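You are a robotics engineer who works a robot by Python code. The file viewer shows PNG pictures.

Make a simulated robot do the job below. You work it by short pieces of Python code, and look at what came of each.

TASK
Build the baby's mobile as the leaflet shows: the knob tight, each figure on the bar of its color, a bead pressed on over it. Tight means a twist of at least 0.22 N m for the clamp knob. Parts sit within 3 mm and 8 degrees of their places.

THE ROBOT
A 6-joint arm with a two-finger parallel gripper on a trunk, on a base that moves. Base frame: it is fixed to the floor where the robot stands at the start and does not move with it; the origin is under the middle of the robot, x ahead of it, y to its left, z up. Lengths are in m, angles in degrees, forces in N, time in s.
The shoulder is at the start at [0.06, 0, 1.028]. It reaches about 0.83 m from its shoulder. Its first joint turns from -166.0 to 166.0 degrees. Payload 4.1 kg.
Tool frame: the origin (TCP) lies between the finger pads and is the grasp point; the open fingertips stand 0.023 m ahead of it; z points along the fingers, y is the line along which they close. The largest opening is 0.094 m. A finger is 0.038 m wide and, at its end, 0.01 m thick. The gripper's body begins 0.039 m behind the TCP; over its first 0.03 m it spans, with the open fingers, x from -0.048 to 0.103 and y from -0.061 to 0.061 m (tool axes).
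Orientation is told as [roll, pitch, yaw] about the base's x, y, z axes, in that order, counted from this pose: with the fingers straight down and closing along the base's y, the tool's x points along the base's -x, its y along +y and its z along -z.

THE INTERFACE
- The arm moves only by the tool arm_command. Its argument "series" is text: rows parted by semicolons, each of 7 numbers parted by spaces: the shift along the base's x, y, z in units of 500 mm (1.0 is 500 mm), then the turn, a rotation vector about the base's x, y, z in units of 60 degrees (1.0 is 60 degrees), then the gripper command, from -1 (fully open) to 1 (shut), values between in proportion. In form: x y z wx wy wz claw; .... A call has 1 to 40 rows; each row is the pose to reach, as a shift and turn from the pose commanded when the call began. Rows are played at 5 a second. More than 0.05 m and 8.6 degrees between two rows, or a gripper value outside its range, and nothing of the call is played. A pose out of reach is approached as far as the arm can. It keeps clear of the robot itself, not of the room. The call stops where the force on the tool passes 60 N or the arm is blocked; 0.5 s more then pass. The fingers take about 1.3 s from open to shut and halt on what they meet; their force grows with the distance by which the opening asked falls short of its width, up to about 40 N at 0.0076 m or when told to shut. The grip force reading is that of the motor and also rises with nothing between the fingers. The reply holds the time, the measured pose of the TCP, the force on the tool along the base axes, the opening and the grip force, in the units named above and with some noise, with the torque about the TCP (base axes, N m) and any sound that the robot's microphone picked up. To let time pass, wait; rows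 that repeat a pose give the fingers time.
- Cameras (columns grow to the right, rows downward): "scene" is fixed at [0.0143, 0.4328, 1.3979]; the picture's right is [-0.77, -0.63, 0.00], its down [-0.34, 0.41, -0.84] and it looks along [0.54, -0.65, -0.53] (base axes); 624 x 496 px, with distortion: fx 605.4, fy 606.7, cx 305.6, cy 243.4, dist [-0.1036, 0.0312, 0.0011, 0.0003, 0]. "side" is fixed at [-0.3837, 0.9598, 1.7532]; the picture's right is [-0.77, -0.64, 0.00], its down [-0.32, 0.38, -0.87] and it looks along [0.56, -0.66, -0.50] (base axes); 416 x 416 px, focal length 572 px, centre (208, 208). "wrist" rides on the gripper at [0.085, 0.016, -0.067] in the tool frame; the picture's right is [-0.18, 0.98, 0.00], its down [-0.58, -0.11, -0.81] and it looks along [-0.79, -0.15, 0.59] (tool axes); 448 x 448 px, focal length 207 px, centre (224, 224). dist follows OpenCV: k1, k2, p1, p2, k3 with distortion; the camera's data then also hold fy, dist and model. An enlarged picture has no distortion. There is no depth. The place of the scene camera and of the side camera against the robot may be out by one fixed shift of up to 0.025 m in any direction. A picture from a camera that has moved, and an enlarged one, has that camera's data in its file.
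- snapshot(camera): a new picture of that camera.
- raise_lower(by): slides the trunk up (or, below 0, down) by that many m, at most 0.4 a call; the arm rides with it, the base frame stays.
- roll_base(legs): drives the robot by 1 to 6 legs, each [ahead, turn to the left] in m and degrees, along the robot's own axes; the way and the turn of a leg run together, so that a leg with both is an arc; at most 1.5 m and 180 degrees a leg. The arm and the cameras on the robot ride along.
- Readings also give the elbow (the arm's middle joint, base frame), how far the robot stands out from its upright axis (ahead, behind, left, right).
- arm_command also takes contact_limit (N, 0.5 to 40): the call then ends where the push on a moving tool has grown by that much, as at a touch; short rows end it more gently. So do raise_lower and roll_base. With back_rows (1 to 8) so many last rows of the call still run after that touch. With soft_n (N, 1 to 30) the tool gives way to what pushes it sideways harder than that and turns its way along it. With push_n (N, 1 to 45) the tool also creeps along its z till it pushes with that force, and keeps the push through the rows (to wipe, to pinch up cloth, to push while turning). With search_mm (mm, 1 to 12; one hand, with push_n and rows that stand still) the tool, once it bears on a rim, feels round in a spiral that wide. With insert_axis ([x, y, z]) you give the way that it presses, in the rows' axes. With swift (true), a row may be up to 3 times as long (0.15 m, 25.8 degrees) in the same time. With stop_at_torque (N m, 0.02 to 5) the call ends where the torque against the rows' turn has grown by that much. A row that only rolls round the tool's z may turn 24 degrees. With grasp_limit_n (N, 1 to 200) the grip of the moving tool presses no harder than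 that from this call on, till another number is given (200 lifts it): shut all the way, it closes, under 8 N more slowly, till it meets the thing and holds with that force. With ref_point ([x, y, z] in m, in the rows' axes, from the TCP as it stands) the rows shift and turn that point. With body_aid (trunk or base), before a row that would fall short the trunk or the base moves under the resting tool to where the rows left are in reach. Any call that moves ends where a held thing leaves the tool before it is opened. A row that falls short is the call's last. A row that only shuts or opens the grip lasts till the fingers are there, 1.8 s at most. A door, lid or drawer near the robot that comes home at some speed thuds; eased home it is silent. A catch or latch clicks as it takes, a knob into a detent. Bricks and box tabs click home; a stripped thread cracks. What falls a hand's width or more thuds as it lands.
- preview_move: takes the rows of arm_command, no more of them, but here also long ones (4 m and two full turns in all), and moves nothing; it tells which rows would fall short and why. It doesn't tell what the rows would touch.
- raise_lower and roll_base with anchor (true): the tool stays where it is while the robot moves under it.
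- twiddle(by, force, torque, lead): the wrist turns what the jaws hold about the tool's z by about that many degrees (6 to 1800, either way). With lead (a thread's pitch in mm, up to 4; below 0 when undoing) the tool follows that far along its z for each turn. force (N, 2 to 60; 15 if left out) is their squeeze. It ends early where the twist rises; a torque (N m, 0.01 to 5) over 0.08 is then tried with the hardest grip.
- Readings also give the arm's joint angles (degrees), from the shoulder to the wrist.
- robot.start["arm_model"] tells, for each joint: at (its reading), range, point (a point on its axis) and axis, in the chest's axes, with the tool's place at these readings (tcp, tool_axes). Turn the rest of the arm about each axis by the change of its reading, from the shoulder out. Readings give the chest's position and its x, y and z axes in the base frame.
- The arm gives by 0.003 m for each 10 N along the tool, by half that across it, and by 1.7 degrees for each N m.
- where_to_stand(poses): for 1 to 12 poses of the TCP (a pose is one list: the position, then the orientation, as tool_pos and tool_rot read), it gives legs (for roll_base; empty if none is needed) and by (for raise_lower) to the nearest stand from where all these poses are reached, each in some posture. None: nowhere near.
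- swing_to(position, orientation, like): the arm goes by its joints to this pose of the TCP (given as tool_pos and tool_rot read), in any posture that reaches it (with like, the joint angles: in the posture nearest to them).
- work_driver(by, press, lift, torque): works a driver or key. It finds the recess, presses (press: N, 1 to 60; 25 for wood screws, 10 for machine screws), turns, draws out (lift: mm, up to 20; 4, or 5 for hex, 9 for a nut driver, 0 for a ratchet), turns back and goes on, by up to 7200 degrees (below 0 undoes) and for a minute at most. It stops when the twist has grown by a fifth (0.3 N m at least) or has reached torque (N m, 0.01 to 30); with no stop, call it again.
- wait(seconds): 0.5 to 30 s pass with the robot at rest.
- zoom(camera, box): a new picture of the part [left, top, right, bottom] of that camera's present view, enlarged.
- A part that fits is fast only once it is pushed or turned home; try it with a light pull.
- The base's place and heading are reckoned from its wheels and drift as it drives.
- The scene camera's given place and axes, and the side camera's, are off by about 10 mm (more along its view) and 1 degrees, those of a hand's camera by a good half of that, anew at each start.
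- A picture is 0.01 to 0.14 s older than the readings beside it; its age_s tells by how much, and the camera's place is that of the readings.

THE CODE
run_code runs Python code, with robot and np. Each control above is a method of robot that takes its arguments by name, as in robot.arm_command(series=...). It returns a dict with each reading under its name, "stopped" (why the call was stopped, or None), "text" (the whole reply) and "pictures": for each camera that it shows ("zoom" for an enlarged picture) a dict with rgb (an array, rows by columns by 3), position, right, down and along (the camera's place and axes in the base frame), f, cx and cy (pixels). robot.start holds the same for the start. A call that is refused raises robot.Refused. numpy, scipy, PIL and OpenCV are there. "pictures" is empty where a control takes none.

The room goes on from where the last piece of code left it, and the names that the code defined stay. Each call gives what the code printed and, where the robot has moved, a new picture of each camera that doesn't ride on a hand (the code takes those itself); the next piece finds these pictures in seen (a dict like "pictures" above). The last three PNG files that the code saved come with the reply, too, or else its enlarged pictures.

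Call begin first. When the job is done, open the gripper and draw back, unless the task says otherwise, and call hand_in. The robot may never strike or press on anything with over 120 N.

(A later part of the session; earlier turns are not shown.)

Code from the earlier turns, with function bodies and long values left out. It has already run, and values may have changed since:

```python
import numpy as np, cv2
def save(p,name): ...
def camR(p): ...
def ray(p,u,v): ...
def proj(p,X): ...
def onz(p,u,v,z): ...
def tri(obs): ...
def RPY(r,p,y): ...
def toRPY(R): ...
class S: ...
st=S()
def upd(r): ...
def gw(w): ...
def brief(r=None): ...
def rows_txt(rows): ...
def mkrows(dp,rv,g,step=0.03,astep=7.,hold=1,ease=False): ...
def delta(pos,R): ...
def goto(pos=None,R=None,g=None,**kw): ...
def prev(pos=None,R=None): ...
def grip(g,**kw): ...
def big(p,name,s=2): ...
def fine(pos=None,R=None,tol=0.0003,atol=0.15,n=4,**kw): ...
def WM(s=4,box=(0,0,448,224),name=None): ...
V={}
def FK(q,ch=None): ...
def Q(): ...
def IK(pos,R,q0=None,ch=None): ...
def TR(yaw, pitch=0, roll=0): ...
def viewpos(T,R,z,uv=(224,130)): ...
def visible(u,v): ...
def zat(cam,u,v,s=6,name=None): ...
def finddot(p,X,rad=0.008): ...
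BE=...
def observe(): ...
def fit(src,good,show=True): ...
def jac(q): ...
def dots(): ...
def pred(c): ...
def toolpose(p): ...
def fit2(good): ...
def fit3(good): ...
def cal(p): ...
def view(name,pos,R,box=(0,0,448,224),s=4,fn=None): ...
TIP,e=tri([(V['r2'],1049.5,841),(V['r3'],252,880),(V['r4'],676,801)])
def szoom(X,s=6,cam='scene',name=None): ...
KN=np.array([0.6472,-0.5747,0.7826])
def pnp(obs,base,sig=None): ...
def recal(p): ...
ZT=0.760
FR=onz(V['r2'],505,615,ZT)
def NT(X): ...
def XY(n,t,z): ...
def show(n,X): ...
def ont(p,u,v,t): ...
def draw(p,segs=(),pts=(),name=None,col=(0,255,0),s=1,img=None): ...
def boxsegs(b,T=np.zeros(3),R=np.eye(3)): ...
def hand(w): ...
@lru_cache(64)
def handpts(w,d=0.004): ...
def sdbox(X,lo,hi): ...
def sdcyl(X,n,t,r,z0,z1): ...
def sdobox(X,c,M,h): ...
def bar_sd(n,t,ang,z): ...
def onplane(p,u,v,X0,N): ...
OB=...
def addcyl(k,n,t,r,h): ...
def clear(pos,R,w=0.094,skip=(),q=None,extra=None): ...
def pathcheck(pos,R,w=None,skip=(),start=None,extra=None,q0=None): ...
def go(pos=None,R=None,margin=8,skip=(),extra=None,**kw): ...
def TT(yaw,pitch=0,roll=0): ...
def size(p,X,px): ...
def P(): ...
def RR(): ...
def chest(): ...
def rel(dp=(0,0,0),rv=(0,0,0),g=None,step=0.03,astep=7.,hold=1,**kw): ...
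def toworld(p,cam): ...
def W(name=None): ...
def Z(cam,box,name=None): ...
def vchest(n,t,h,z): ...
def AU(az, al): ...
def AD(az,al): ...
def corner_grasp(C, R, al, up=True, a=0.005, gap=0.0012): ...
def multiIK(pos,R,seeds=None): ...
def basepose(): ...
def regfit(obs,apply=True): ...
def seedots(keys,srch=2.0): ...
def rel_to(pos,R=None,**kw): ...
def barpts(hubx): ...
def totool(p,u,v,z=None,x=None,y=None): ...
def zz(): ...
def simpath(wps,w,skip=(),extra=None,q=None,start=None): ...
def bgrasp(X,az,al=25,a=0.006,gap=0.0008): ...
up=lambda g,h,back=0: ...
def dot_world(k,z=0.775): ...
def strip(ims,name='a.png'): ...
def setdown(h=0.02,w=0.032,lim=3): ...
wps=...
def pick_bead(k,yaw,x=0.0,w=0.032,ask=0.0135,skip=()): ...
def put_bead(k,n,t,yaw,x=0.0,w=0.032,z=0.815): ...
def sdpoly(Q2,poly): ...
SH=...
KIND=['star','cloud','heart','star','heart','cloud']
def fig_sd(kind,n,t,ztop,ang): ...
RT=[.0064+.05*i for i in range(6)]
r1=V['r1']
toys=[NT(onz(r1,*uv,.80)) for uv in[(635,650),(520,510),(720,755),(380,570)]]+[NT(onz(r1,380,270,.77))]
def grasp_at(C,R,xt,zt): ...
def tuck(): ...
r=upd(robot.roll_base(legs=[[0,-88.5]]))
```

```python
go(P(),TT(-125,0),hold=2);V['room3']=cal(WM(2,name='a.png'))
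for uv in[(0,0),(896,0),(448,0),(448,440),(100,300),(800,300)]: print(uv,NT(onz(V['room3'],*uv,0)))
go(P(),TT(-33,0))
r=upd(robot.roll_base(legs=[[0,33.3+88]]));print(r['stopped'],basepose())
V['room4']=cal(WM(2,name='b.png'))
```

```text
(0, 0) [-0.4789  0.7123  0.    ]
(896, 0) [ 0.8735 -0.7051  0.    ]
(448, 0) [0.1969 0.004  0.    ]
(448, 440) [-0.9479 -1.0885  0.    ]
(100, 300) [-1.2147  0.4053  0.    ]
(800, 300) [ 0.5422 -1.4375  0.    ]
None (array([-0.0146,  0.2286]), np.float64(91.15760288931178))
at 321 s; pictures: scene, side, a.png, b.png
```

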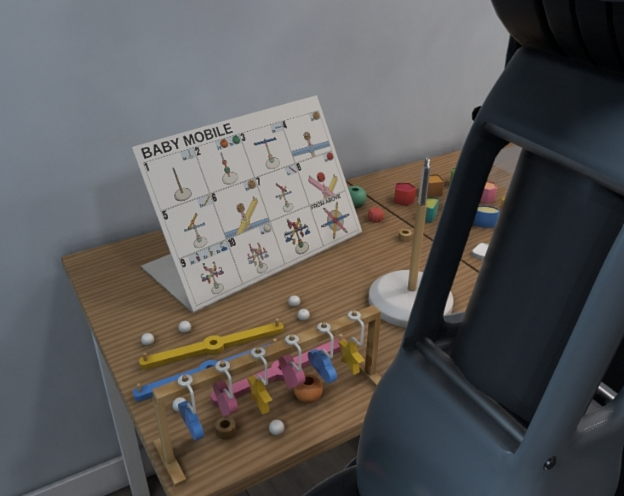

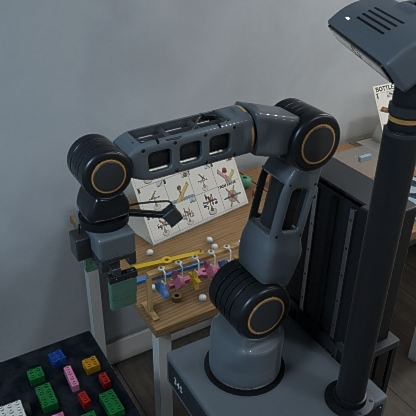

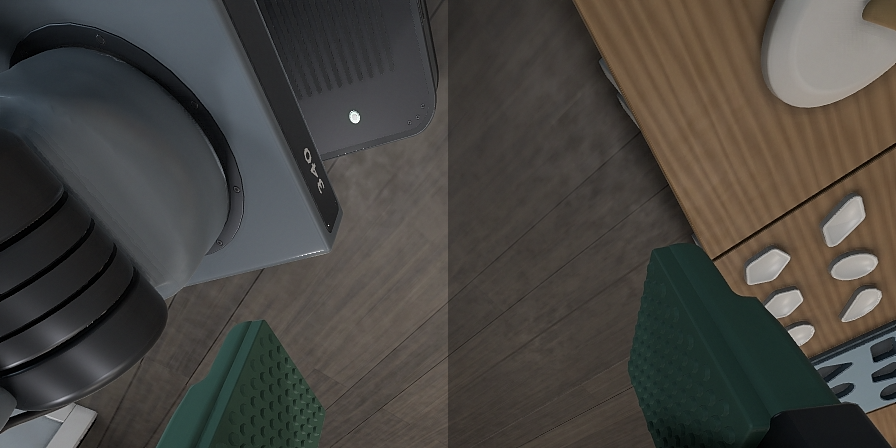

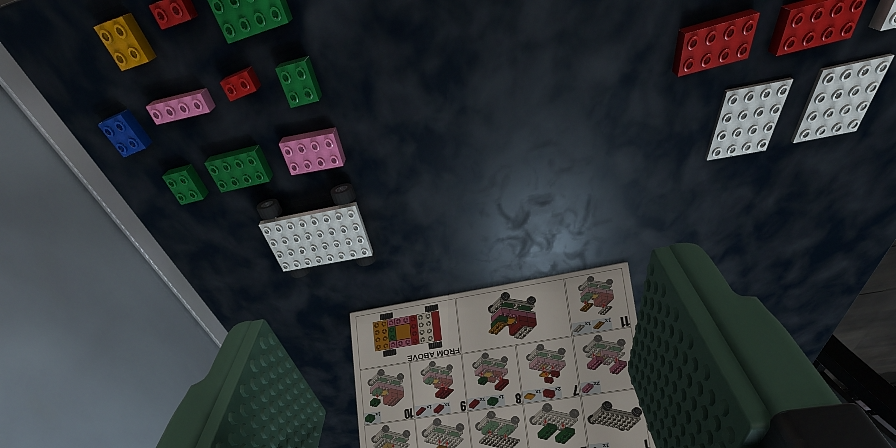

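```python
print(NT(onz(V['room3'],80,420,0)),NT(onz(V['room3'],80,420,0.7)))
r=upd(robot.roll_base(legs=[[-0.30,0]]));print(r['stopped'],basepose())
if not r['stopped']:
    r=upd(robot.roll_base(legs=[[-0.30,0]]));print(r['stopped'],basepose())
if not r['stopped']:
    r=upd(robot.roll_base(legs=[[0,-basepose()[1]+1.0]]));print(r['stopped'],basepose())
V['R0']=cal(WM(2));draw(V['R0'],pts=[TIP,KN,BE['b1'],BE['b2'],BE['b3'],XY(.7016,-.3343,.775)],name='a.png');
```

```text
[-2.0856  0.342   0.    ] [-0.8232  0.2179  0.7   ]
None (array([-0.0075, -0.0767]), np.float64(91.248194089405))
None (array([-0.0006, -0.3727]), np.float64(90.82059476652645))
None (array([-0.0002, -0.3727]), np.float64(-1.9708471596789572))
at 329 s; pictures: scene, side, a.png
```

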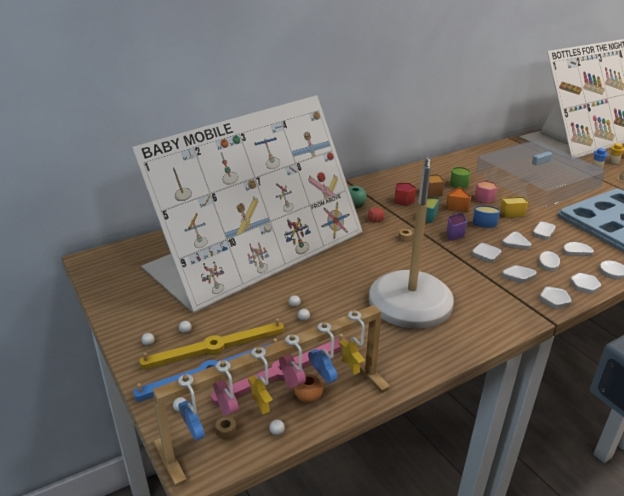

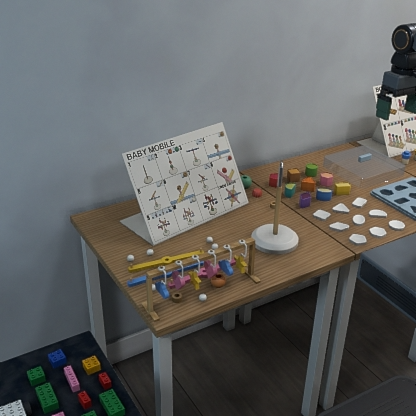

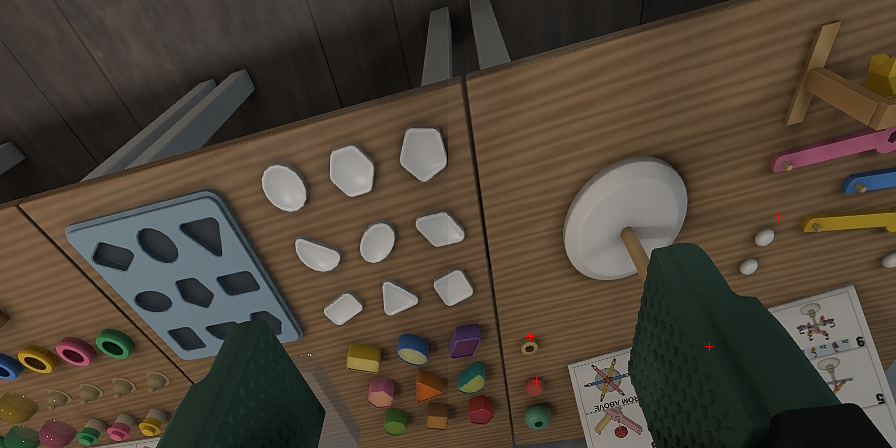

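```python
R0v=V['R0'];SP1=XY(.7016,-.3343,.7751);BE['knob']=KN
regfit([(R0v,BE['b2'],766,240),(R0v,BE['b1'],750,269),(R0v,KN,534,390),(R0v,SP1,529,349),(R0v,FR,468,76)]);print(basepose())
V['R0']=R0v=cal(WM(2))
for uv in[(432,10),(447,8),(470,0),(487,0)]: print(NT(onz(R0v,*uv,0)))
n0,t0=basepose()[0];h=basepose()[1]
if abs(h)>1.0:
    r=upd(robot.roll_base(legs=[[0,-h]]));print(r['stopped'],basepose())
V['R0']=R0v=cal(WM(2));draw(V['R0'],pts=[TIP,KN,BE['b1'],BE['b2'],FR,SP1],name='a.png');
```

```text
reg [-22.4554   0.8835] 1.02 [ 1.  -0.4  0.8  0.1 -1.6  0.7 -1.7 -3.   0.4  1.9]
(array([-0.0217, -0.3792]), np.float64(-0.9538671057254682))
[ 0.3773 -0.4405  0.    ]
[ 0.381  -0.4074  0.    ]
[ 0.3795 -0.3557  0.    ]
[ 0.387  -0.3193  0.    ]
at 329 s; pictures: a.png
```

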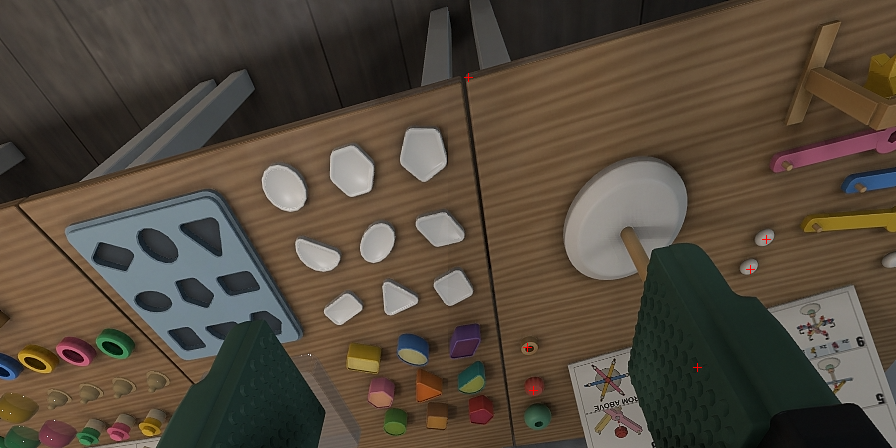

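```python
r=upd(robot.roll_base(legs=[[0.12,1.0]],contact_limit=10));print(r['stopped'],basepose())
brief(upd(robot.raise_lower(by=-0.08)))
go(XY(.50,-.33,1.16),TT(25,0),hold=3)
V['R1']=cal(WM(4));draw(V['R1'],pts=[TIP,KN,BE['b1'],BE['b2'],FR,SP1],name='a.png');
```

```text
None (array([ 0.0971, -0.38  ]), np.float64(0.03261948582716201))
t=333.6 pos=[0.2763, -0.4992, 1.1764] rot=[0.1, -0.1, -19.7] F=[0.4, 0.7, -0.7] T=[0.0, -0.02, 0.02] w=0.0941 gf=0.0 J=[0.2, -21.5, 0.0, 114.1, 0.1, 87.3, -0.8] | stops so far: 1
at 335 s; pictures: scene, side, a.png
```

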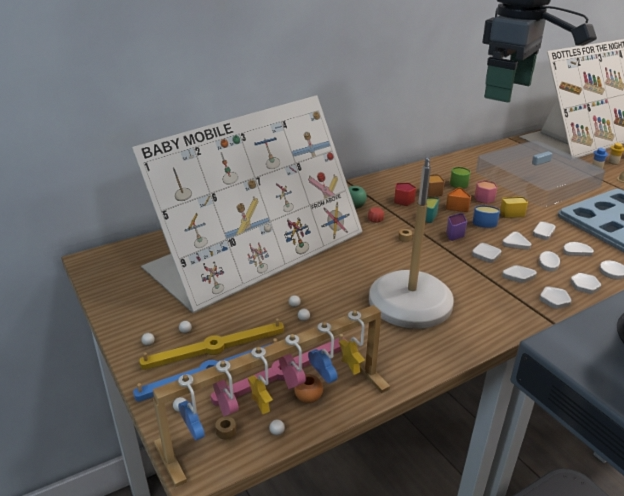

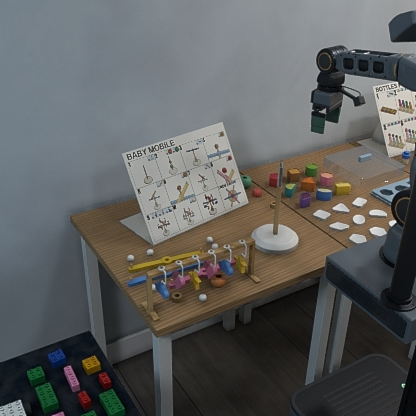

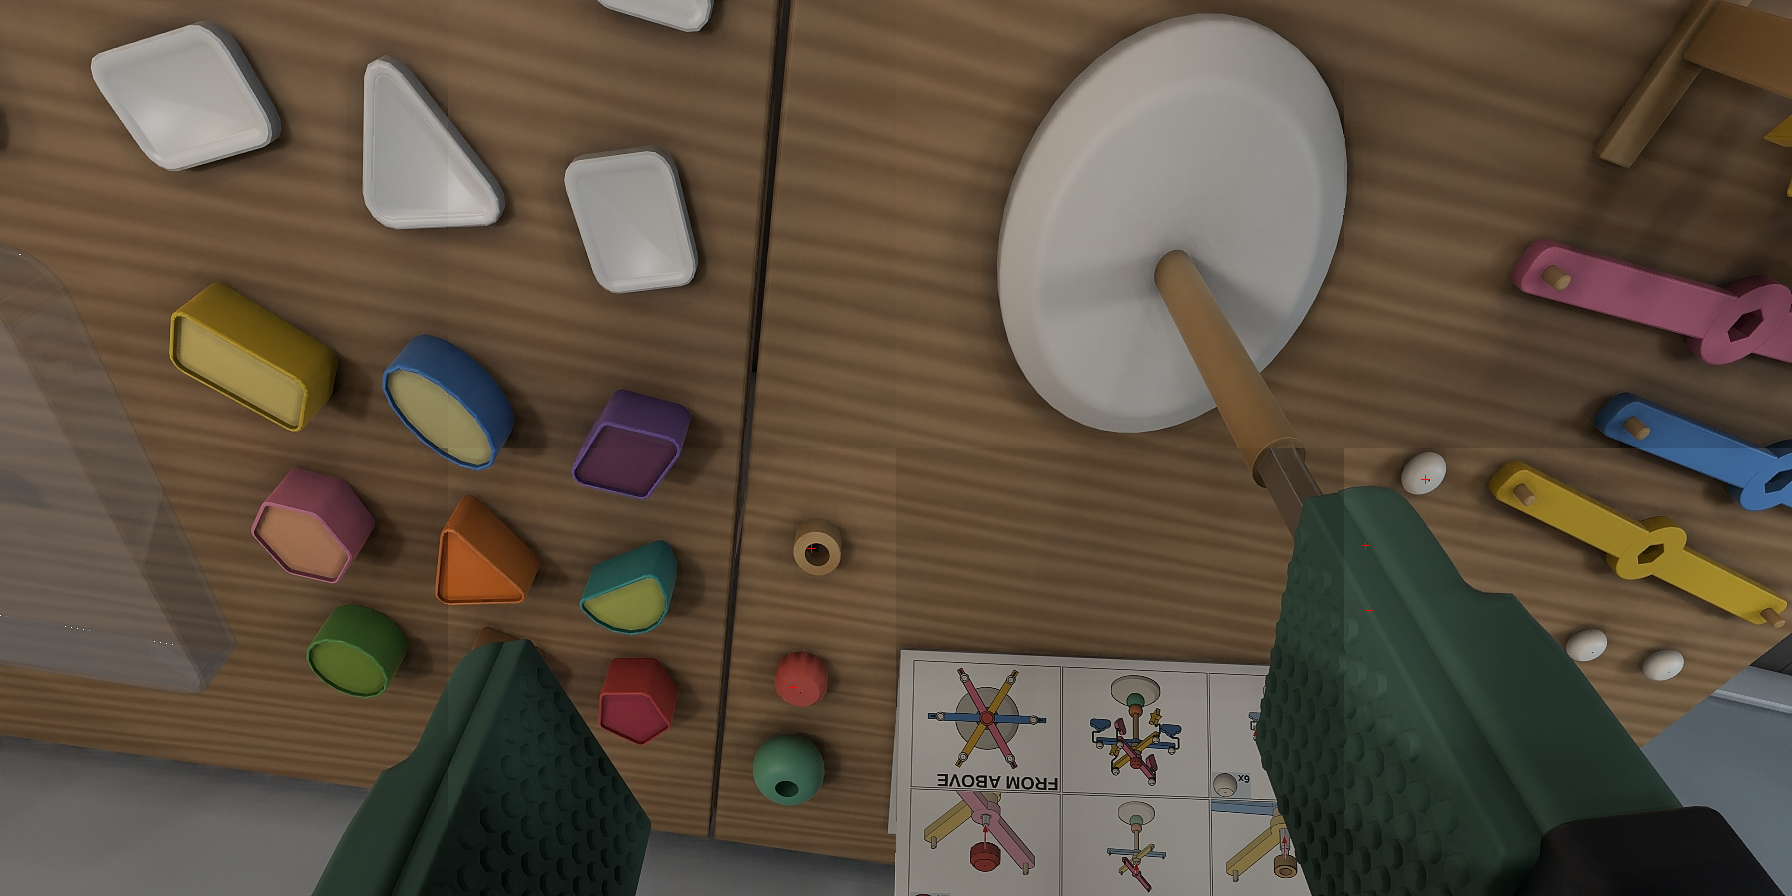

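```python
R1=V['R1'];GR=XY(.8798,-.3291,.798);SHO=np.array([0.4284,-0.3633,0.9607])
regfit([(R1,SP1,817.5,554.5),(R1,KN,801,689),(R1,BE['b2'],1426,479),(R1,GR,786,788),(R1,SHO,1278.5,463)]);print(basepose())
regfit(seedots(['b2','b6','b5'],1.0),apply=False)
go(XY(.66,-.34,1.0),TT(0,0),g=gw(0.044))
go(XY(.7016,-.3343,.83),TT(0,0),hold=3);brief()
p=cal(WM(3,(75,75,373,224)))
def circ(C,r,R=np.eye(3),n=48):
    a=np.linspace(0,2*np.pi,n+1);return np.array(C)+np.c_[np.cos(a),np.sin(a),0*a]@np.array(R).T*r
draw(p,[circ(SP1,.014),circ(SP1,.0072),circ(SP1-[0,0,.015],.014)],pts=[KN],name='a.png');
```

```text
reg [-2.0442  4.7982] -0.66 [-0.7 -0.2 -1.1  2.3  1.7  0.2 -0.2  1.   0.8 -0.4]
(array([ 0.0936, -0.3756]), np.float64(-0.6460428320444578))
reg [-1.563   1.1071] -0.16 [ 0.2  0.1 -0.3  0.1  0.1 -0.2]
t=339.2 pos=[0.5664, -0.5547, 0.8293] rot=[-0.1, -0.2, -19.8] F=[0.6, 0.03, -0.48] T=[0.01, -0.03, 0.0] w=0.0442 gf=0.0 J=[-5.0, 51.7, 0.0, 77.9, 0.0, 50.1, 4.6] | joints allow a turn about the tool's z of: [160.0, -170.0] | stops so far: 1
at 339 s; pictures: scene, side, a.png
```

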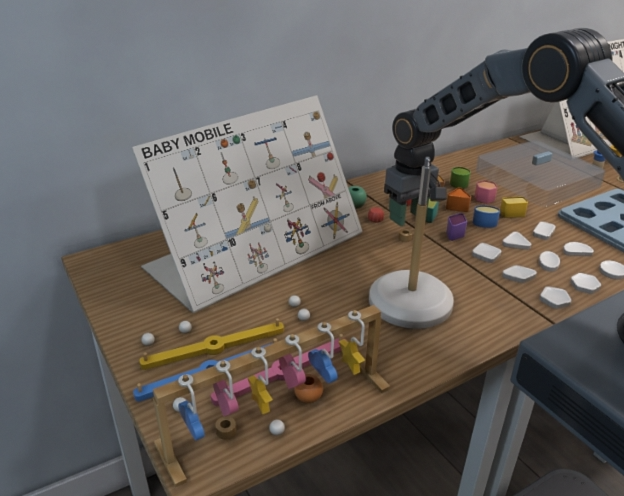

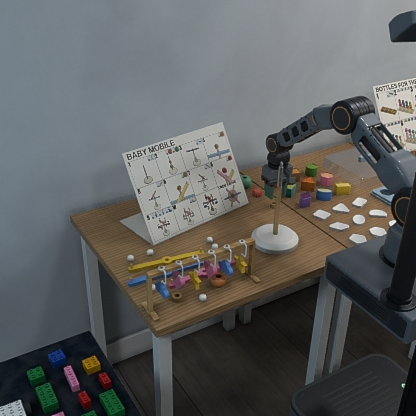

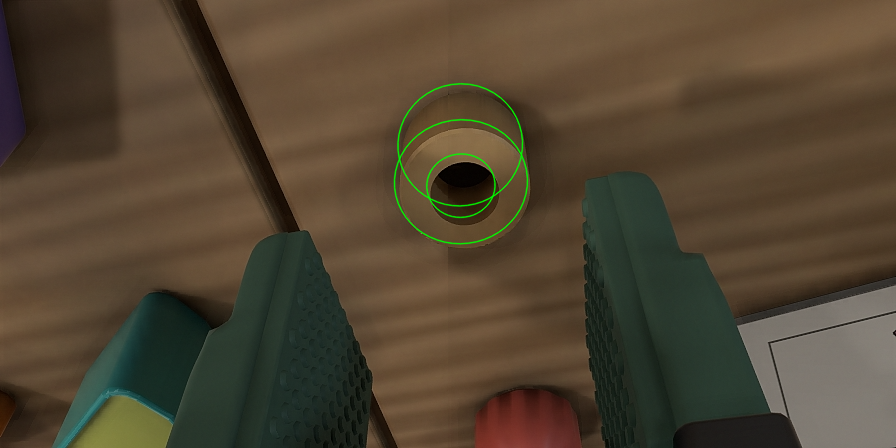

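```python
SP1=onz(p,464,193,.775);print(NT(SP1))
def grab_here(X,p,R,x=0.0,ask=1,lift=0.03,zoff=0.0006,wmin=0.01):
    G=np.r_[X[:2],0]-R[:,0]*x;dp=G-p['T']
    rel([dp[0],dp[1],0.794-p['T'][2]],step=0.006,hold=1)
    r=rel([0,0,-0.016],step=0.002,contact_limit=3);assert r['stopped'] and abs(P()[2]-.783)<.0025,P()
    rel([0,0,zoff],hold=1)
    r=grip(ask);print('grip',r['width'],r['grip_force']);assert r['width']>wmin
    rel([0,0,lift],step=0.008,hold=1)
grab_here(SP1,p,TT(0,0),ask=gw(.02));del OB['sp1']
go(XY(.60,-.335,.86),TT(0,0),step=0.015)
brief(upd(robot.raise_lower(by=0.09)))
simpath([(XY(.50,-.35,.93),TT(0,0)),(XY(.44,-.32,.93),TT(-70,0)),(XY(.385,-.27,.90),TT(-70,0)),(XY(.385,-.27,.784),TT(-70,0))],0.04,skip=['table']);
```

```text
[ 0.7031 -0.3339  0.775 ]
grip 0.0266 39.6
t=349.9 pos=[0.4686, -0.5199, 0.9496] rot=[-0.1, -0.2, -19.8] F=[0.0, -0.1, 1.3] T=[0.0, 0.0, -0.02] w=0.0266 gf=39.2 J=[-5.9, 33.4, 0.0, 106.4, 0.0, 40.0, 5.6] | stops so far: 1
[ 0.5  -0.35  0.93] [ -5.  24. 129.   0.  27.   4.] 0.0 [(80.7, 'rod', 'rail'), (131.5, 'toys', 'tip-1'), (219.0, 'leaflet', 'tip1')]
[ 0.44 -0.32  0.93] [-12.  18. 140.   0.  22.  81.] 0.0 [(75.6, 'rod', 'cam'), (140.0, 'toys', 'tip-1'), (194.9, 'rack', 'cam')]
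[ 0.385 -0.27   0.9  ] [-25.  21. 146.   0.  13.  95.] 0.0 [(78.7, 'rod', 'rail'), (137.9, 'rack', 'cam'), (165.1, 'fig0', 'cam')]
[ 0.385 -0.27   0.784] [-25.  48. 138.  -0.  -7.  95.] 0.0 [(39.2, 'rod', 'fin1'), (118.9, 'rack', 'cam'), (151.1, 'fig0', 'cam')]
at 350 s; pictures: scene, side
```

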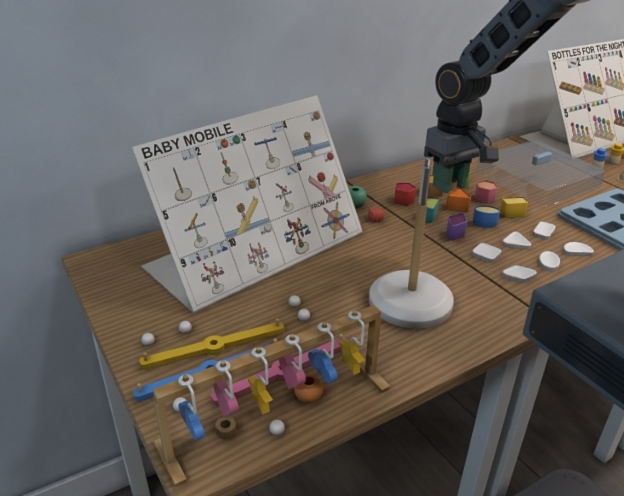

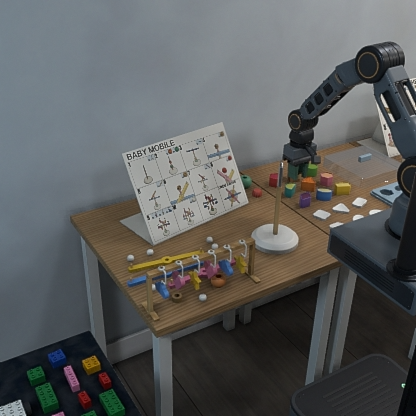

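```python
HO=[(V['r4'],616,720),(V['r4'],653,694),(V['r4'],697,699),(V['r3'],244,793),(V['r3'],288,791),(V['r3'],313,820),(V['r2'],1017,772),(V['r2'],1050,764),(V['r2'],1075,783)]
for z in(1.026,1.028,1.030):
    o=[NT(onz(p,u,v,z)-TIP)[:2]*1000 for p,u,v in HO]
    print(z,[(round(np.hypot(*a),1),round(np.degrees(np.arctan2(a[1],a[0]))%60,0)) for a in o])
for n,t in[(.43,-.335),(.44,-.345),(.41,-.29),(.42,-.30)]:
    for z in(1.028,1.06,1.118):
        st.vch=(np.r_[chest.__globals__['st'].Rd[:2,:2]@np.array(st.r['chest position'][:2])+st.td[:2],z],st.Rd@np.array(st.r['chest axes']).T)
        print(n,t,z,[IK(XY(n,t,zz),TT(0,0))[0].round(0).tolist() for zz in(.784,.83)])
        st.vch=None
```

```text
1.026 [(np.float64(6.5), np.float64(59.0)), (np.float64(5.8), np.float64(57.0)), (np.float64(6.5), np.float64(56.0)), (np.float64(6.4), np.float64(1.0)), (np.float64(5.9), np.float64(52.0)), (np.float64(6.0), np.float64(48.0)), (np.float64(6.5), np.float64(48.0)), (np.float64(6.1), np.float64(49.0)), (np.float64(6.5), np.float64(47.0))]
1.028 [(np.float64(7.3), np.float64(48.0)), (np.float64(7.3), np.float64(58.0)), (np.float64(7.2), np.float64(7.0)), (np.float64(7.0), np.float64(50.0)), (np.float64(7.2), np.float64(52.0)), (np.float64(6.6), np.float64(60.0)), (np.float64(7.4), np.float64(43.0)), (np.float64(7.2), np.float64(53.0)), (np.float64(6.6), np.float64(58.0))]
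1.03 [(np.float64(8.3), np.float64(40.0)), (np.float64(8.8), np.float64(58.0)), (np.float64(8.2), np.float64(16.0)), (np.float64(7.8), np.float64(41.0)), (np.float64(8.6), np.float64(53.0)), (np.float64(7.5), np.float64(9.0)), (np.float64(8.4), np.float64(38.0)), (np.float64(8.3), np.float64(56.0)), (np.float64(7.0), np.float64(8.0))]
0.43 -0.335 1.028 [[-9.0, 28.0, 141.0, 0.0, 11.0, 8.0], [-9.0, 18.0, 142.0, 0.0, 19.0, 8.0]]
0.43 -0.335 1.06 [[-9.0, 36.0, 139.0, 0.0, 5.0, 8.0], [-9.0, 25.0, 141.0, 0.0, 13.0, 8.0]]
0.43 -0.335 1.118 [[-9.0, 48.0, 134.0, -0.0, -2.0, 9.0], [-9.0, 38.0, 138.0, 0.0, 4.0, 8.0]]
0.44 -0.345 1.028 [[-7.0, 29.0, 139.0, 0.0, 12.0, 6.0], [-7.0, 19.0, 141.0, 0.0, 20.0, 6.0]]
0.44 -0.345 1.06 [[-7.0, 36.0, 137.0, 0.0, 7.0, 6.0], [-7.0, 26.0, 140.0, 0.0, 14.0, 6.0]]
0.44 -0.345 1.118 [[-7.0, 48.0, 133.0, -0.0, -1.0, 7.0], [-7.0, 39.0, 137.0, 0.0, 5.0, 6.0]]
0.41 -0.29 1.028 [[-19.0, 28.0, 142.0, 0.0, 10.0, 19.0], [-19.0, 18.0, 144.0, 0.0, 19.0, 19.0]]
0.41 -0.29 1.06 [[-19.0, 35.0, 141.0, 0.0, 4.0, 19.0], [-19.0, 25.0, 143.0, 0.0, 12.0, 19.0]]
0.41 -0.29 1.118 [[-19.0, 48.0, 136.0, -0.0, -4.0, 19.0], [-19.0, 38.0, 140.0, 0.0, 2.0, 18.0]]
0.42 -0.3 1.028 [[-17.0, 28.0, 141.0, 0.0, 10.0, 16.0], [-17.0, 18.0, 143.0, 0.0, 19.0, 16.0]]
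0.42 -0.3 1.06 [[-17.0, 35.0, 139.0, 0.0, 5.0, 16.0], [-17.0, 25.0, 142.0, 0.0, 13.0, 16.0]]
0.42 -0.3 1.118 [[-17.0, 48.0, 135.0, -0.0, -3.0, 16.0], [-17.0, 38.0, 139.0, 0.0, 3.0, 16.0]]
at 350 s; pictures: none, as the robot has not moved
```

```python
brief(upd(robot.raise_lower(by=-0.115)))
go(XY(.50,-.345,.84),TT(0,0),step=0.015)
go(XY(.41,-.272,.82),TT(0,0),step=0.012);go(XY(.41,-.272,.795),TT(0,0),step=0.008,margin=3);print(Q())
setdown(w=0.044);rel([0,0,0.045],step=0.008,hold=2)
SP1=XY(.41,-.272,.775);addcyl('sp1',.41,-.272,.014,.015)
p=cal(WM(3,(150,75,299,224)));im1=draw(p,[circ(SP1,.0137),circ(SP1,.007)])
go(XY(.48,-.35,.86),TT(0,0),g=gw(0.05))
go(XY(.70,-.34,.85),TT(0,0))
go(XY(.79,-.3306,.835),TT(0,0),step=0.012,hold=3);brief()
p=cal(WM(3,(150,75,299,224)));im2=draw(p,[circ(KN-[0,0,.01],.017)],pts=[KN])
strip([im1,im2])
```

```text
t=351.9 pos=[0.469, -0.5211, 0.8354] rot=[-0.1, -0.1, -19.8] F=[-0.5, -0.4, -0.5] T=[0.03, 0.02, 0.04] w=0.0266 gf=39.4 J=[-5.9, 33.3, 0.0, 106.4, 0.0, 40.1, 5.6] | stops so far: 1
[-23.   21.  142.   -0.7  16.9  23.3]
touch [ 0.4101 -0.2704  0.7835]
t=368.7 pos=[0.6514, -0.579, 0.834] rot=[-0.2, 0.0, -19.7] F=[0.05, -0.13, 0.23] T=[0.01, -0.01, 0.01] w=0.0498 gf=0.0 J=[-4.8, 70.5, 0.0, 36.6, -0.1, 73.0, 4.2] | joints allow a turn about the tool's z of: [160.0, -170.0] | stops so far: 1
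at 369 s; pictures: scene, side, a.png
```

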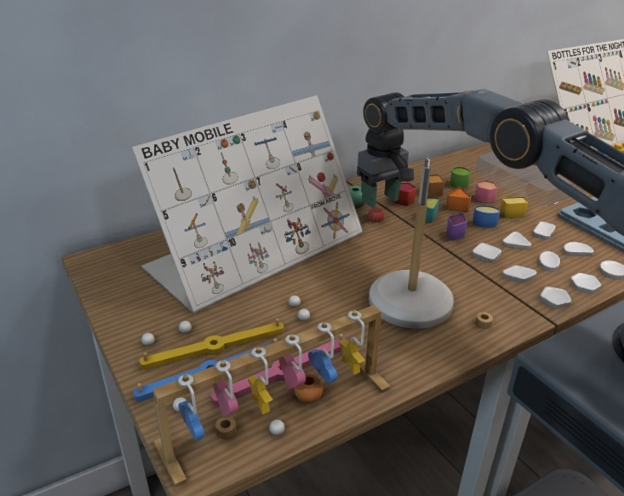

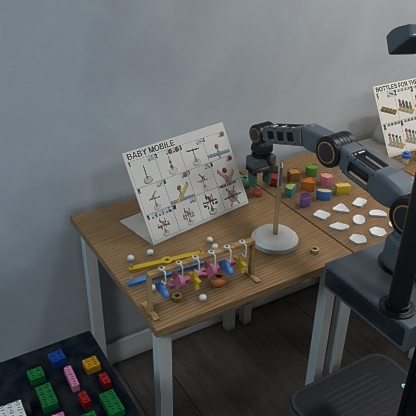

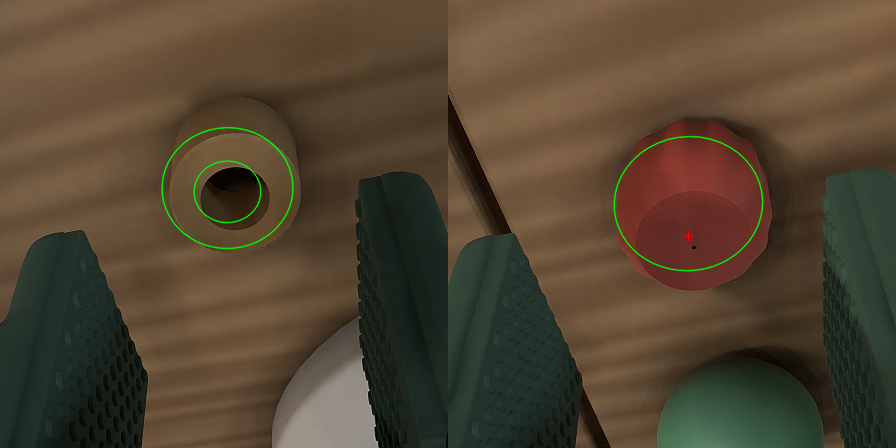

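```python
X=onz(p,246,247,.783);print(NT(X))
grab_here(X,p,TT(0,0),x=-0.008,ask=gw(.026),lift=0.035);del OB['knob']
go(XY(.70,-.34,.83),TT(0,0),step=0.012)
go(XY(.50,-.35,.83),TT(0,0),step=0.015)
go(XY(.424-.008,-.338,.82),TT(0,0),step=0.012);go(XY(.424-.008,-.338,.795),TT(0,0),step=0.008,margin=3);print(Q())
setdown(w=0.05);rel([0,0,0.05],step=0.008,hold=2)
KN=XY(.424,-.338,.783);BE['knob']=KN;addcyl('knob',.424,-.338,.017,.023)
p=cal(WM(3,(150,75,299,224)));draw(p,[circ(KN-[0,0,.01],.017)],pts=[KN],name='a.png');brief()
```

```text
[ 0.8026 -0.3299  0.783 ]
grip 0.0341 33.3
[ -8.7  19.3 145.1   0.9  15.2   7.3]
touch [ 0.4155 -0.3391  0.7833]
t=390.8 pos=[0.2934, -0.4623, 0.8323] rot=[0.3, -0.3, -19.8] F=[0.27, 0.0, 0.34] T=[0.0, -0.01, -0.01] w=0.0503 gf=0.1 J=[-8.6, 10.9, 0.0, 145.5, 0.6, 23.2, 7.5] | joints allow a turn about the tool's z of: [160.0, -180.0] | stops so far: 1
at 391 s; pictures: scene, side, a.png
```

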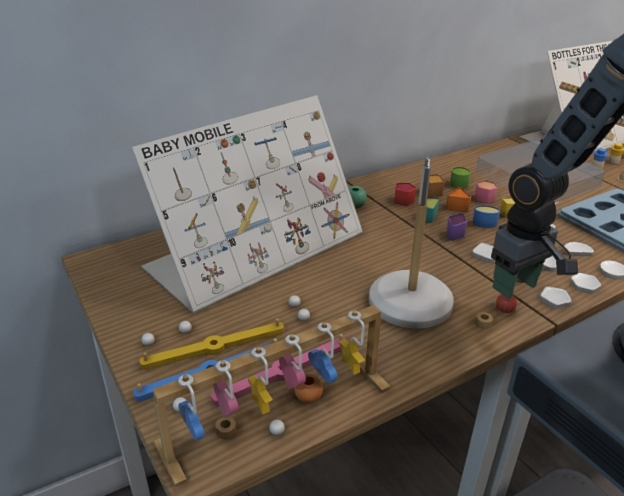

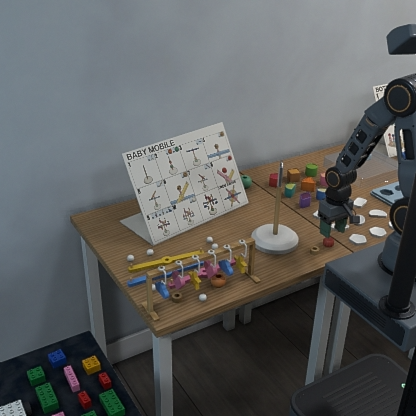

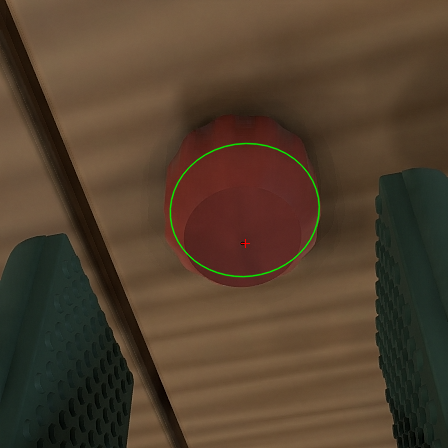

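```python
GRc=XY(.8815,-.3287,.779)
for al in(25,29):
  for az in(-6,-3,12,15,18):
    R=AU(az,al);G=grasp_at(GRc,R,-.006,.013);qs=multiIK(G,R,[[0,60,80,-140,30,-30],[0,60,80,140,30,30]])
    print(al,az,[q.round(0).tolist() for q in qs],clear(G,R,.062,skip=['green','table'],q=qs[0] if qs else None)[:3])
for az in(60,75,90):
    R=AU(az,27)
    for z in(1.075,.95,.809):
        G=grasp_at(XY(.5236,-.2028,z),R,-.006,.013);qs=multiIK(G,R,[[0,30,130,90,70,60]]);print(az,z,[q.round(0).tolist() for q in qs],clear(G,R,.05,q=qs[0] if qs else None)[:3])
```

```text
25 -6 [[-7.0, 69.0, 67.0, -150.0, 24.0, -22.0]] [(3.1, 'leaflet', 'motor'), (29.5, 'toys', 'rail'), (56.7, 'rod', 'elbow')]
25 -3 [[-7.0, 69.0, 68.0, -159.0, 23.0, -16.0]] [(8.1, 'leaflet', 'motor'), (27.0, 'toys', 'rail'), (62.7, 'rod', 'elbow')]
25 12 [[-2.0, 69.0, 68.0, 155.0, 23.0, 19.0]] [(10.4, 'toys', 'rail'), (29.7, 'leaflet', 'rail'), (93.0, 'rod', 'elbow')]
25 15 [[-1.0, 69.0, 67.0, 146.0, 24.0, 25.0]] [(7.5, 'toys', 'rail'), (32.0, 'leaflet', 'rail'), (98.7, 'rod', 'elbow')]
25 18 [[-0.0, 69.0, 66.0, 138.0, 25.0, 31.0]] [(3.2, 'toys', 'motor'), (34.6, 'leaflet', 'rail'), (104.1, 'rod', 'elbow')]
29 -6 [[-7.0, 68.0, 66.0, -143.0, 18.0, -30.0]] [(4.1, 'leaflet', 'motor'), (29.5, 'toys', 'rail'), (57.7, 'rod', 'elbow')]
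29 -3 [[-6.0, 68.0, 67.0, -153.0, 17.0, -22.0]] [(8.9, 'leaflet', 'motor'), (27.0, 'toys', 'rail'), (63.4, 'rod', 'elbow')]
29 12 [[-2.0, 68.0, 66.0, 148.0, 18.0, 25.0]] [(10.6, 'toys', 'rail'), (30.0, 'leaflet', 'rail'), (92.3, 'rod', 'elbow')]
29 15 [[-1.0, 68.0, 66.0, 138.0, 19.0, 33.0]] [(7.6, 'toys', 'motor'), (32.0, 'leaflet', 'rail'), (98.0, 'rod', 'elbow')]
29 18 [[-0.0, 69.0, 65.0, 129.0, 21.0, 40.0]] [(3.2, 'toys', 'motor'), (34.3, 'leaflet', 'rail'), (103.1, 'rod', 'elbow')]
60 1.075 [[-7.0, -9.0, 132.0, 82.0, 47.0, 69.0]] [(23.4, 'rod', 'tip1'), (234.0, 'rack', 'tip-1'), (234.3, 'table', 'upper')]
60 0.95 [[-7.0, 8.0, 140.0, 106.0, 48.0, 35.0]] [(17.0, 'rod', 'fin1'), (167.8, 'rack', 'tip-1'), (173.6, 'sp1', 'box')]
60 0.809 [[-7.0, 37.0, 137.0, 123.0, 60.0, 6.0]] [(2.9, 'rod', 'tip1'), (32.9, 'table', 'tip1'), (49.5, 'sp1', 'box')]
75 1.075 [[-3.0, -2.0, 125.0, 74.0, 62.0, 66.0]] [(23.4, 'rod', 'tip-1'), (234.3, 'table', 'upper'), (237.9, 'rack', 'tip-1')]
75 0.95 [[-3.0, 13.0, 132.0, 88.0, 58.0, 39.0]] [(17.0, 'rod', 'fin-1'), (172.1, 'rack', 'tip-1'), (173.9, 'table', 'tip1')]
75 0.809 [[-3.0, 39.0, 129.0, 101.0, 60.0, 13.0]] [(2.9, 'rod', 'tip1'), (32.9, 'table', 'tip1'), (57.3, 'knob', 'box')]
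90 1.075 [[-2.0, 5.0, 116.0, 67.0, 75.0, 62.0]] [(23.4, 'rod', 'tip-1'), (234.3, 'table', 'upper'), (243.3, 'rack', 'tip-1')]
90 0.95 [[-2.0, 19.0, 123.0, 74.0, 68.0, 41.0]] [(17.0, 'rod', 'fin-1'), (173.9, 'table', 'tip1'), (177.3, 'rack', 'tip-1')]
90 0.809 [[-2.0, 42.0, 121.0, 83.0, 64.0, 19.0]] [(2.9, 'rod', 'tip1'), (32.9, 'table', 'tip1'), (64.7, 'sp1', 'rail')]
at 391 s; pictures: none, as the robot has not moved
```

```python
Rg=AU(12,28);Gg=grasp_at(GRc,Rg,-.006,.013)
pre=[(XY(.48,-.38,.95),TT(0,0)),(XY(.54,-.40,1.06),TT(-40,0)),(XY(.56,-.40,1.06),TT(-155,0)),(XY(.66,-.38,1.03),AU(25,55)),(XY(.76,-.355,.94),AU(20,35)),(XY(.84,-.338,.86),AU(14,29)),(Gg+[0,0,.045],Rg)]
simpath(pre+[(Gg,Rg)],0.064,skip=['green']);
for pos,R in pre[:4]: go(pos,R,g=gw(0.064))
for pos,R in pre[4:]: go(pos,R,step=0.015,astep=3,hold=2,margin=5)
brief()
p=cal(WM(3,(75,90,373,239)));GR=GRc+[0,0,.019]
draw(p,[circ(GR,.0087),circ(GRc,.025)],name='a.png');
```

```text
[ 0.48 -0.38  0.95] [ -0.   2. 128.   0.  50.  -0.] 0.0 [(38.4, 'knob', 'tip1'), (47.6, 'sp1', 'tip1'), (57.9, 'rod', 'tip1')]
[ 0.54 -0.4   1.06] [  3.   4. 105.   0.  71.  37.] 0.0 [(123.4, 'rod', 'rail'), (144.9, 'toys', 'tip-1'), (157.7, 'knob', 'tip1')]
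[ 0.56 -0.4   1.06] [  3.   7. 101.   0.  72. 152.] 0.0 [(107.6, 'rod', 'cam'), (233.9, 'toys', 'tip1'), (234.3, 'table', 'upper')]
[ 0.66 -0.38  1.03] [  6.  12. 106.  31.  35. 127.] 0.0 [(145.0, 'rod', 'fin-1'), (195.3, 'toys', 'tip1'), (217.0, 'leaflet', 'tip-1')]
[ 0.76  -0.355  0.94 ] [  3.  33. 100. 107.  20.  59.] 0.0 [(88.0, 'leaflet', 'tip-1'), (110.0, 'toys', 'tip1'), (148.2, 'rod', 'fore')]
[ 0.84  -0.338  0.86 ] [ -1.  54.  81. 141.  19.  30.] 0.0 [(32.7, 'leaflet', 'fin-1'), (43.0, 'toys', 'fin1'), (72.2, 'table', 'tip1')]
[ 0.873  -0.3305  0.8354] [ -2.  62.  70. 145.  17.  28.] 0.0 [(28.5, 'leaflet', 'rail'), (30.2, 'toys', 'rail'), (47.8, 'table', 'tip1')]
[ 0.873  -0.3305  0.7904] [ -2.  68.  67. 150.  19.  23.] 0.0 [(2.8, 'table', 'tip1'), (10.6, 'toys', 'rail'), (28.8, 'leaflet', 'rail')]
t=405.5 pos=[0.7277, -0.6067, 0.8357] rot=[-0.8, 61.6, 171.9] F=[0.01, -0.06, 0.35] T=[-0.02, 0.0, 0.0] w=0.0643 gf=0.1 J=[-2.0, 62.0, 0.0, 70.1, 143.5, 16.6, 30.4] | joints allow a turn about the tool's z of: [140.0, -200.0] | stops so far: 1
at 406 s; pictures: scene, side, a.png
```

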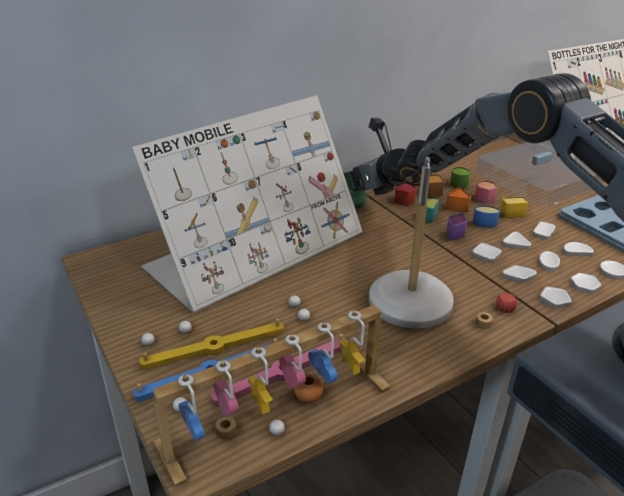

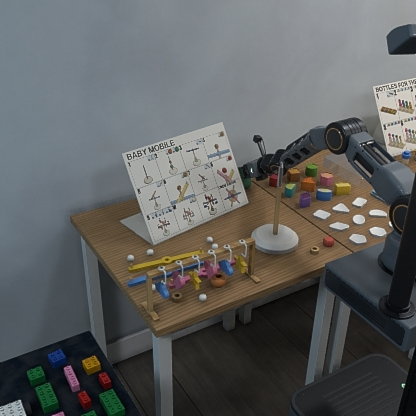

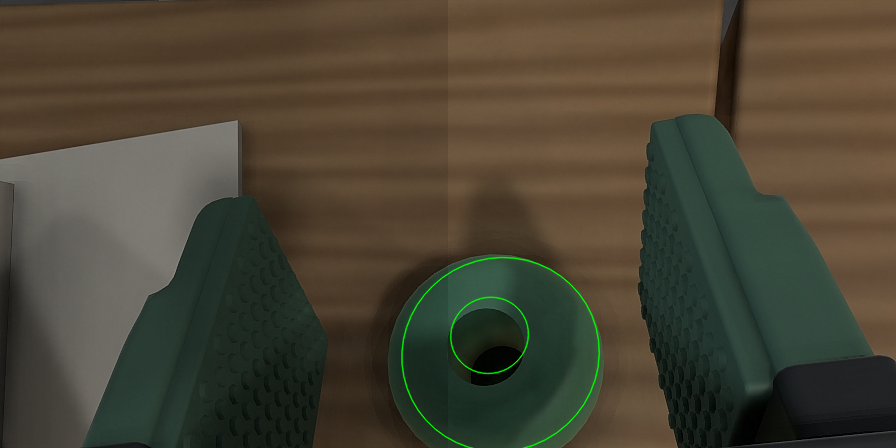

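```python
print(NT(onz(p,486,347,.799)),NT(onz(p,496,358,.7795)))
GRc=onz(p,486,347,.799);GRc[2]=.7795
Gg=grasp_at(GRc,Rg,-.006,.012);print(clear(Gg,Rg,.068,skip=['green'],q=Q())[:3])
grip(gw(0.068))
dp=Gg-p['T'];_,rv=delta(None,Rg);rel([dp[0],dp[1],-0.005],rv,step=0.004,hold=1)
r=rel([0,0,dp[2]+0.005],step=0.003,contact_limit=3,hold=2);brief()
p=cal(WM(3,(75,90,373,239)));draw(p,[circ(GRc+[0,0,.0195],.0087),circ(GRc,.027)],name='a.png');print(p['R'].T@(GRc-p['T'])*1000)
szoom(GRc+[0,0,.03],4,name='b.png');
```

```text
[ 0.8785 -0.3284  0.799 ] [ 0.88   -0.3285  0.7795]
[(2.9, 'table', 'tip1'), (11.1, 'toys', 'rail'), (28.7, 'leaflet', 'rail')]
t=410.5 pos=[0.7281, -0.6075, 0.7883] rot=[0.0, 62.1, 172.2] F=[0.17, 0.22, -0.33] T=[-0.04, -0.01, 0.0] w=0.0683 gf=0.0 J=[-2.1, 68.1, 0.0, 67.3, 151.5, 19.3, 22.2] | joints allow a turn about the tool's z of: [150.0, -190.0] | stops so far: 1
[-5.8141 -0.62   10.7493]
at 411 s; pictures: scene, side, a.png, b.png
```

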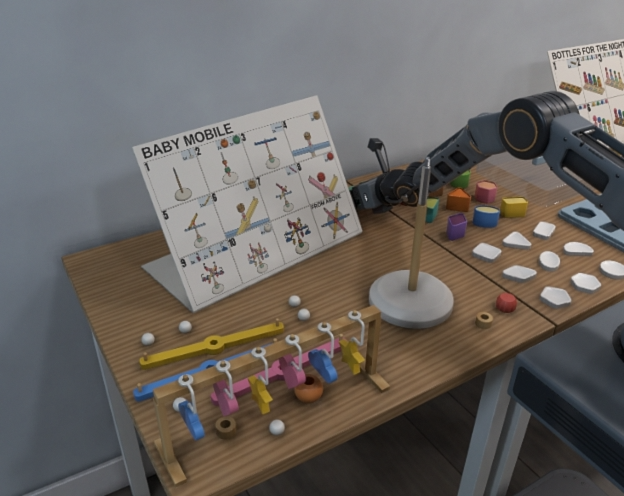

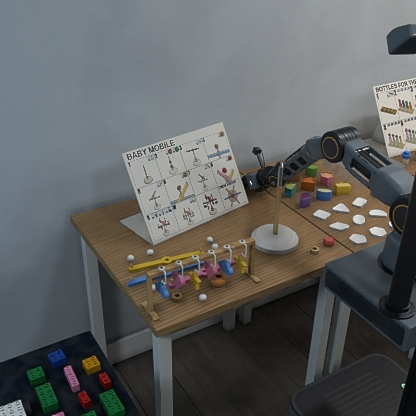

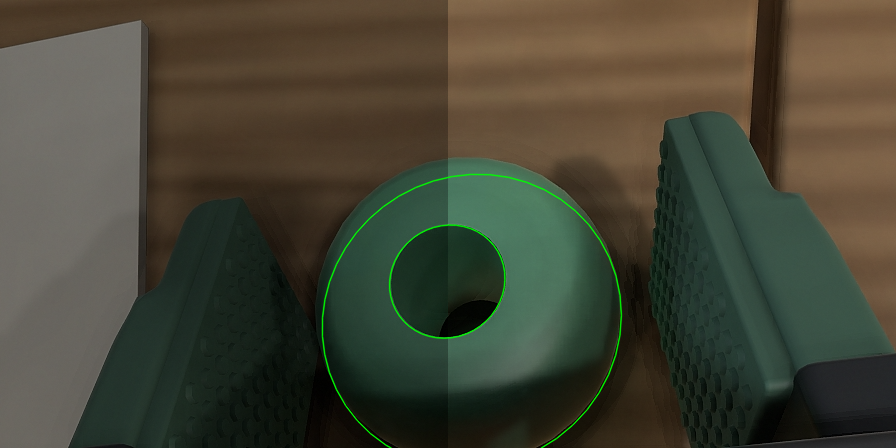

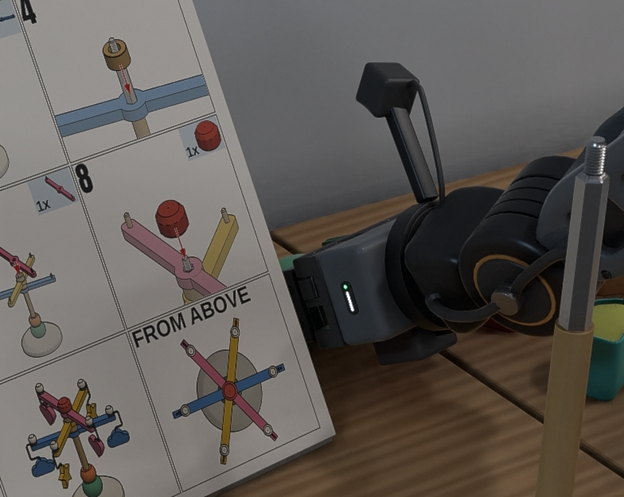

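```python
ims=[cal(Z('wrist',[160,120,310,270]))]
brief(grip(1));ims.append(cal(Z('wrist',[160,120,310,270])));Rgrab=ims[-1]['R'];Tgrab=ims[-1]['T']
del OB['green']
rel([0,0,0.006],step=0.003,hold=2);ims.append(cal(Z('wrist',[160,120,310,270])))
rel([0,0,0.04],step=0.008,hold=2);ims.append(cal(Z('wrist',[160,120,310,270])));brief()
strip(ims)
```

```text
t=411.9 pos=[0.7284, -0.6074, 0.7882] rot=[-0.2, 62.0, 171.8] F=[0.04, 0.0, 0.17] T=[-0.01, -0.01, -0.03] w=0.0514 gf=39.6 J=[-2.1, 68.2, 0.0, 67.0, 150.7, 19.0, 23.1] | joints allow a turn about the tool's z of: [150.0, -190.0] | stops so far: 1
t=414.3 pos=[0.728, -0.6074, 0.8345] rot=[-0.1, 62.0, 171.8] F=[0.0, 0.4, -0.27] T=[-0.04, 0.03, -0.01] w=0.0514 gf=39.7 J=[-2.0, 61.9, 0.0, 70.5, 145.9, 16.6, 28.1] | joints allow a turn about the tool's z of: [140.0, -200.0] | stops so far: 1
at 414 s; pictures: scene, side, a.png
```

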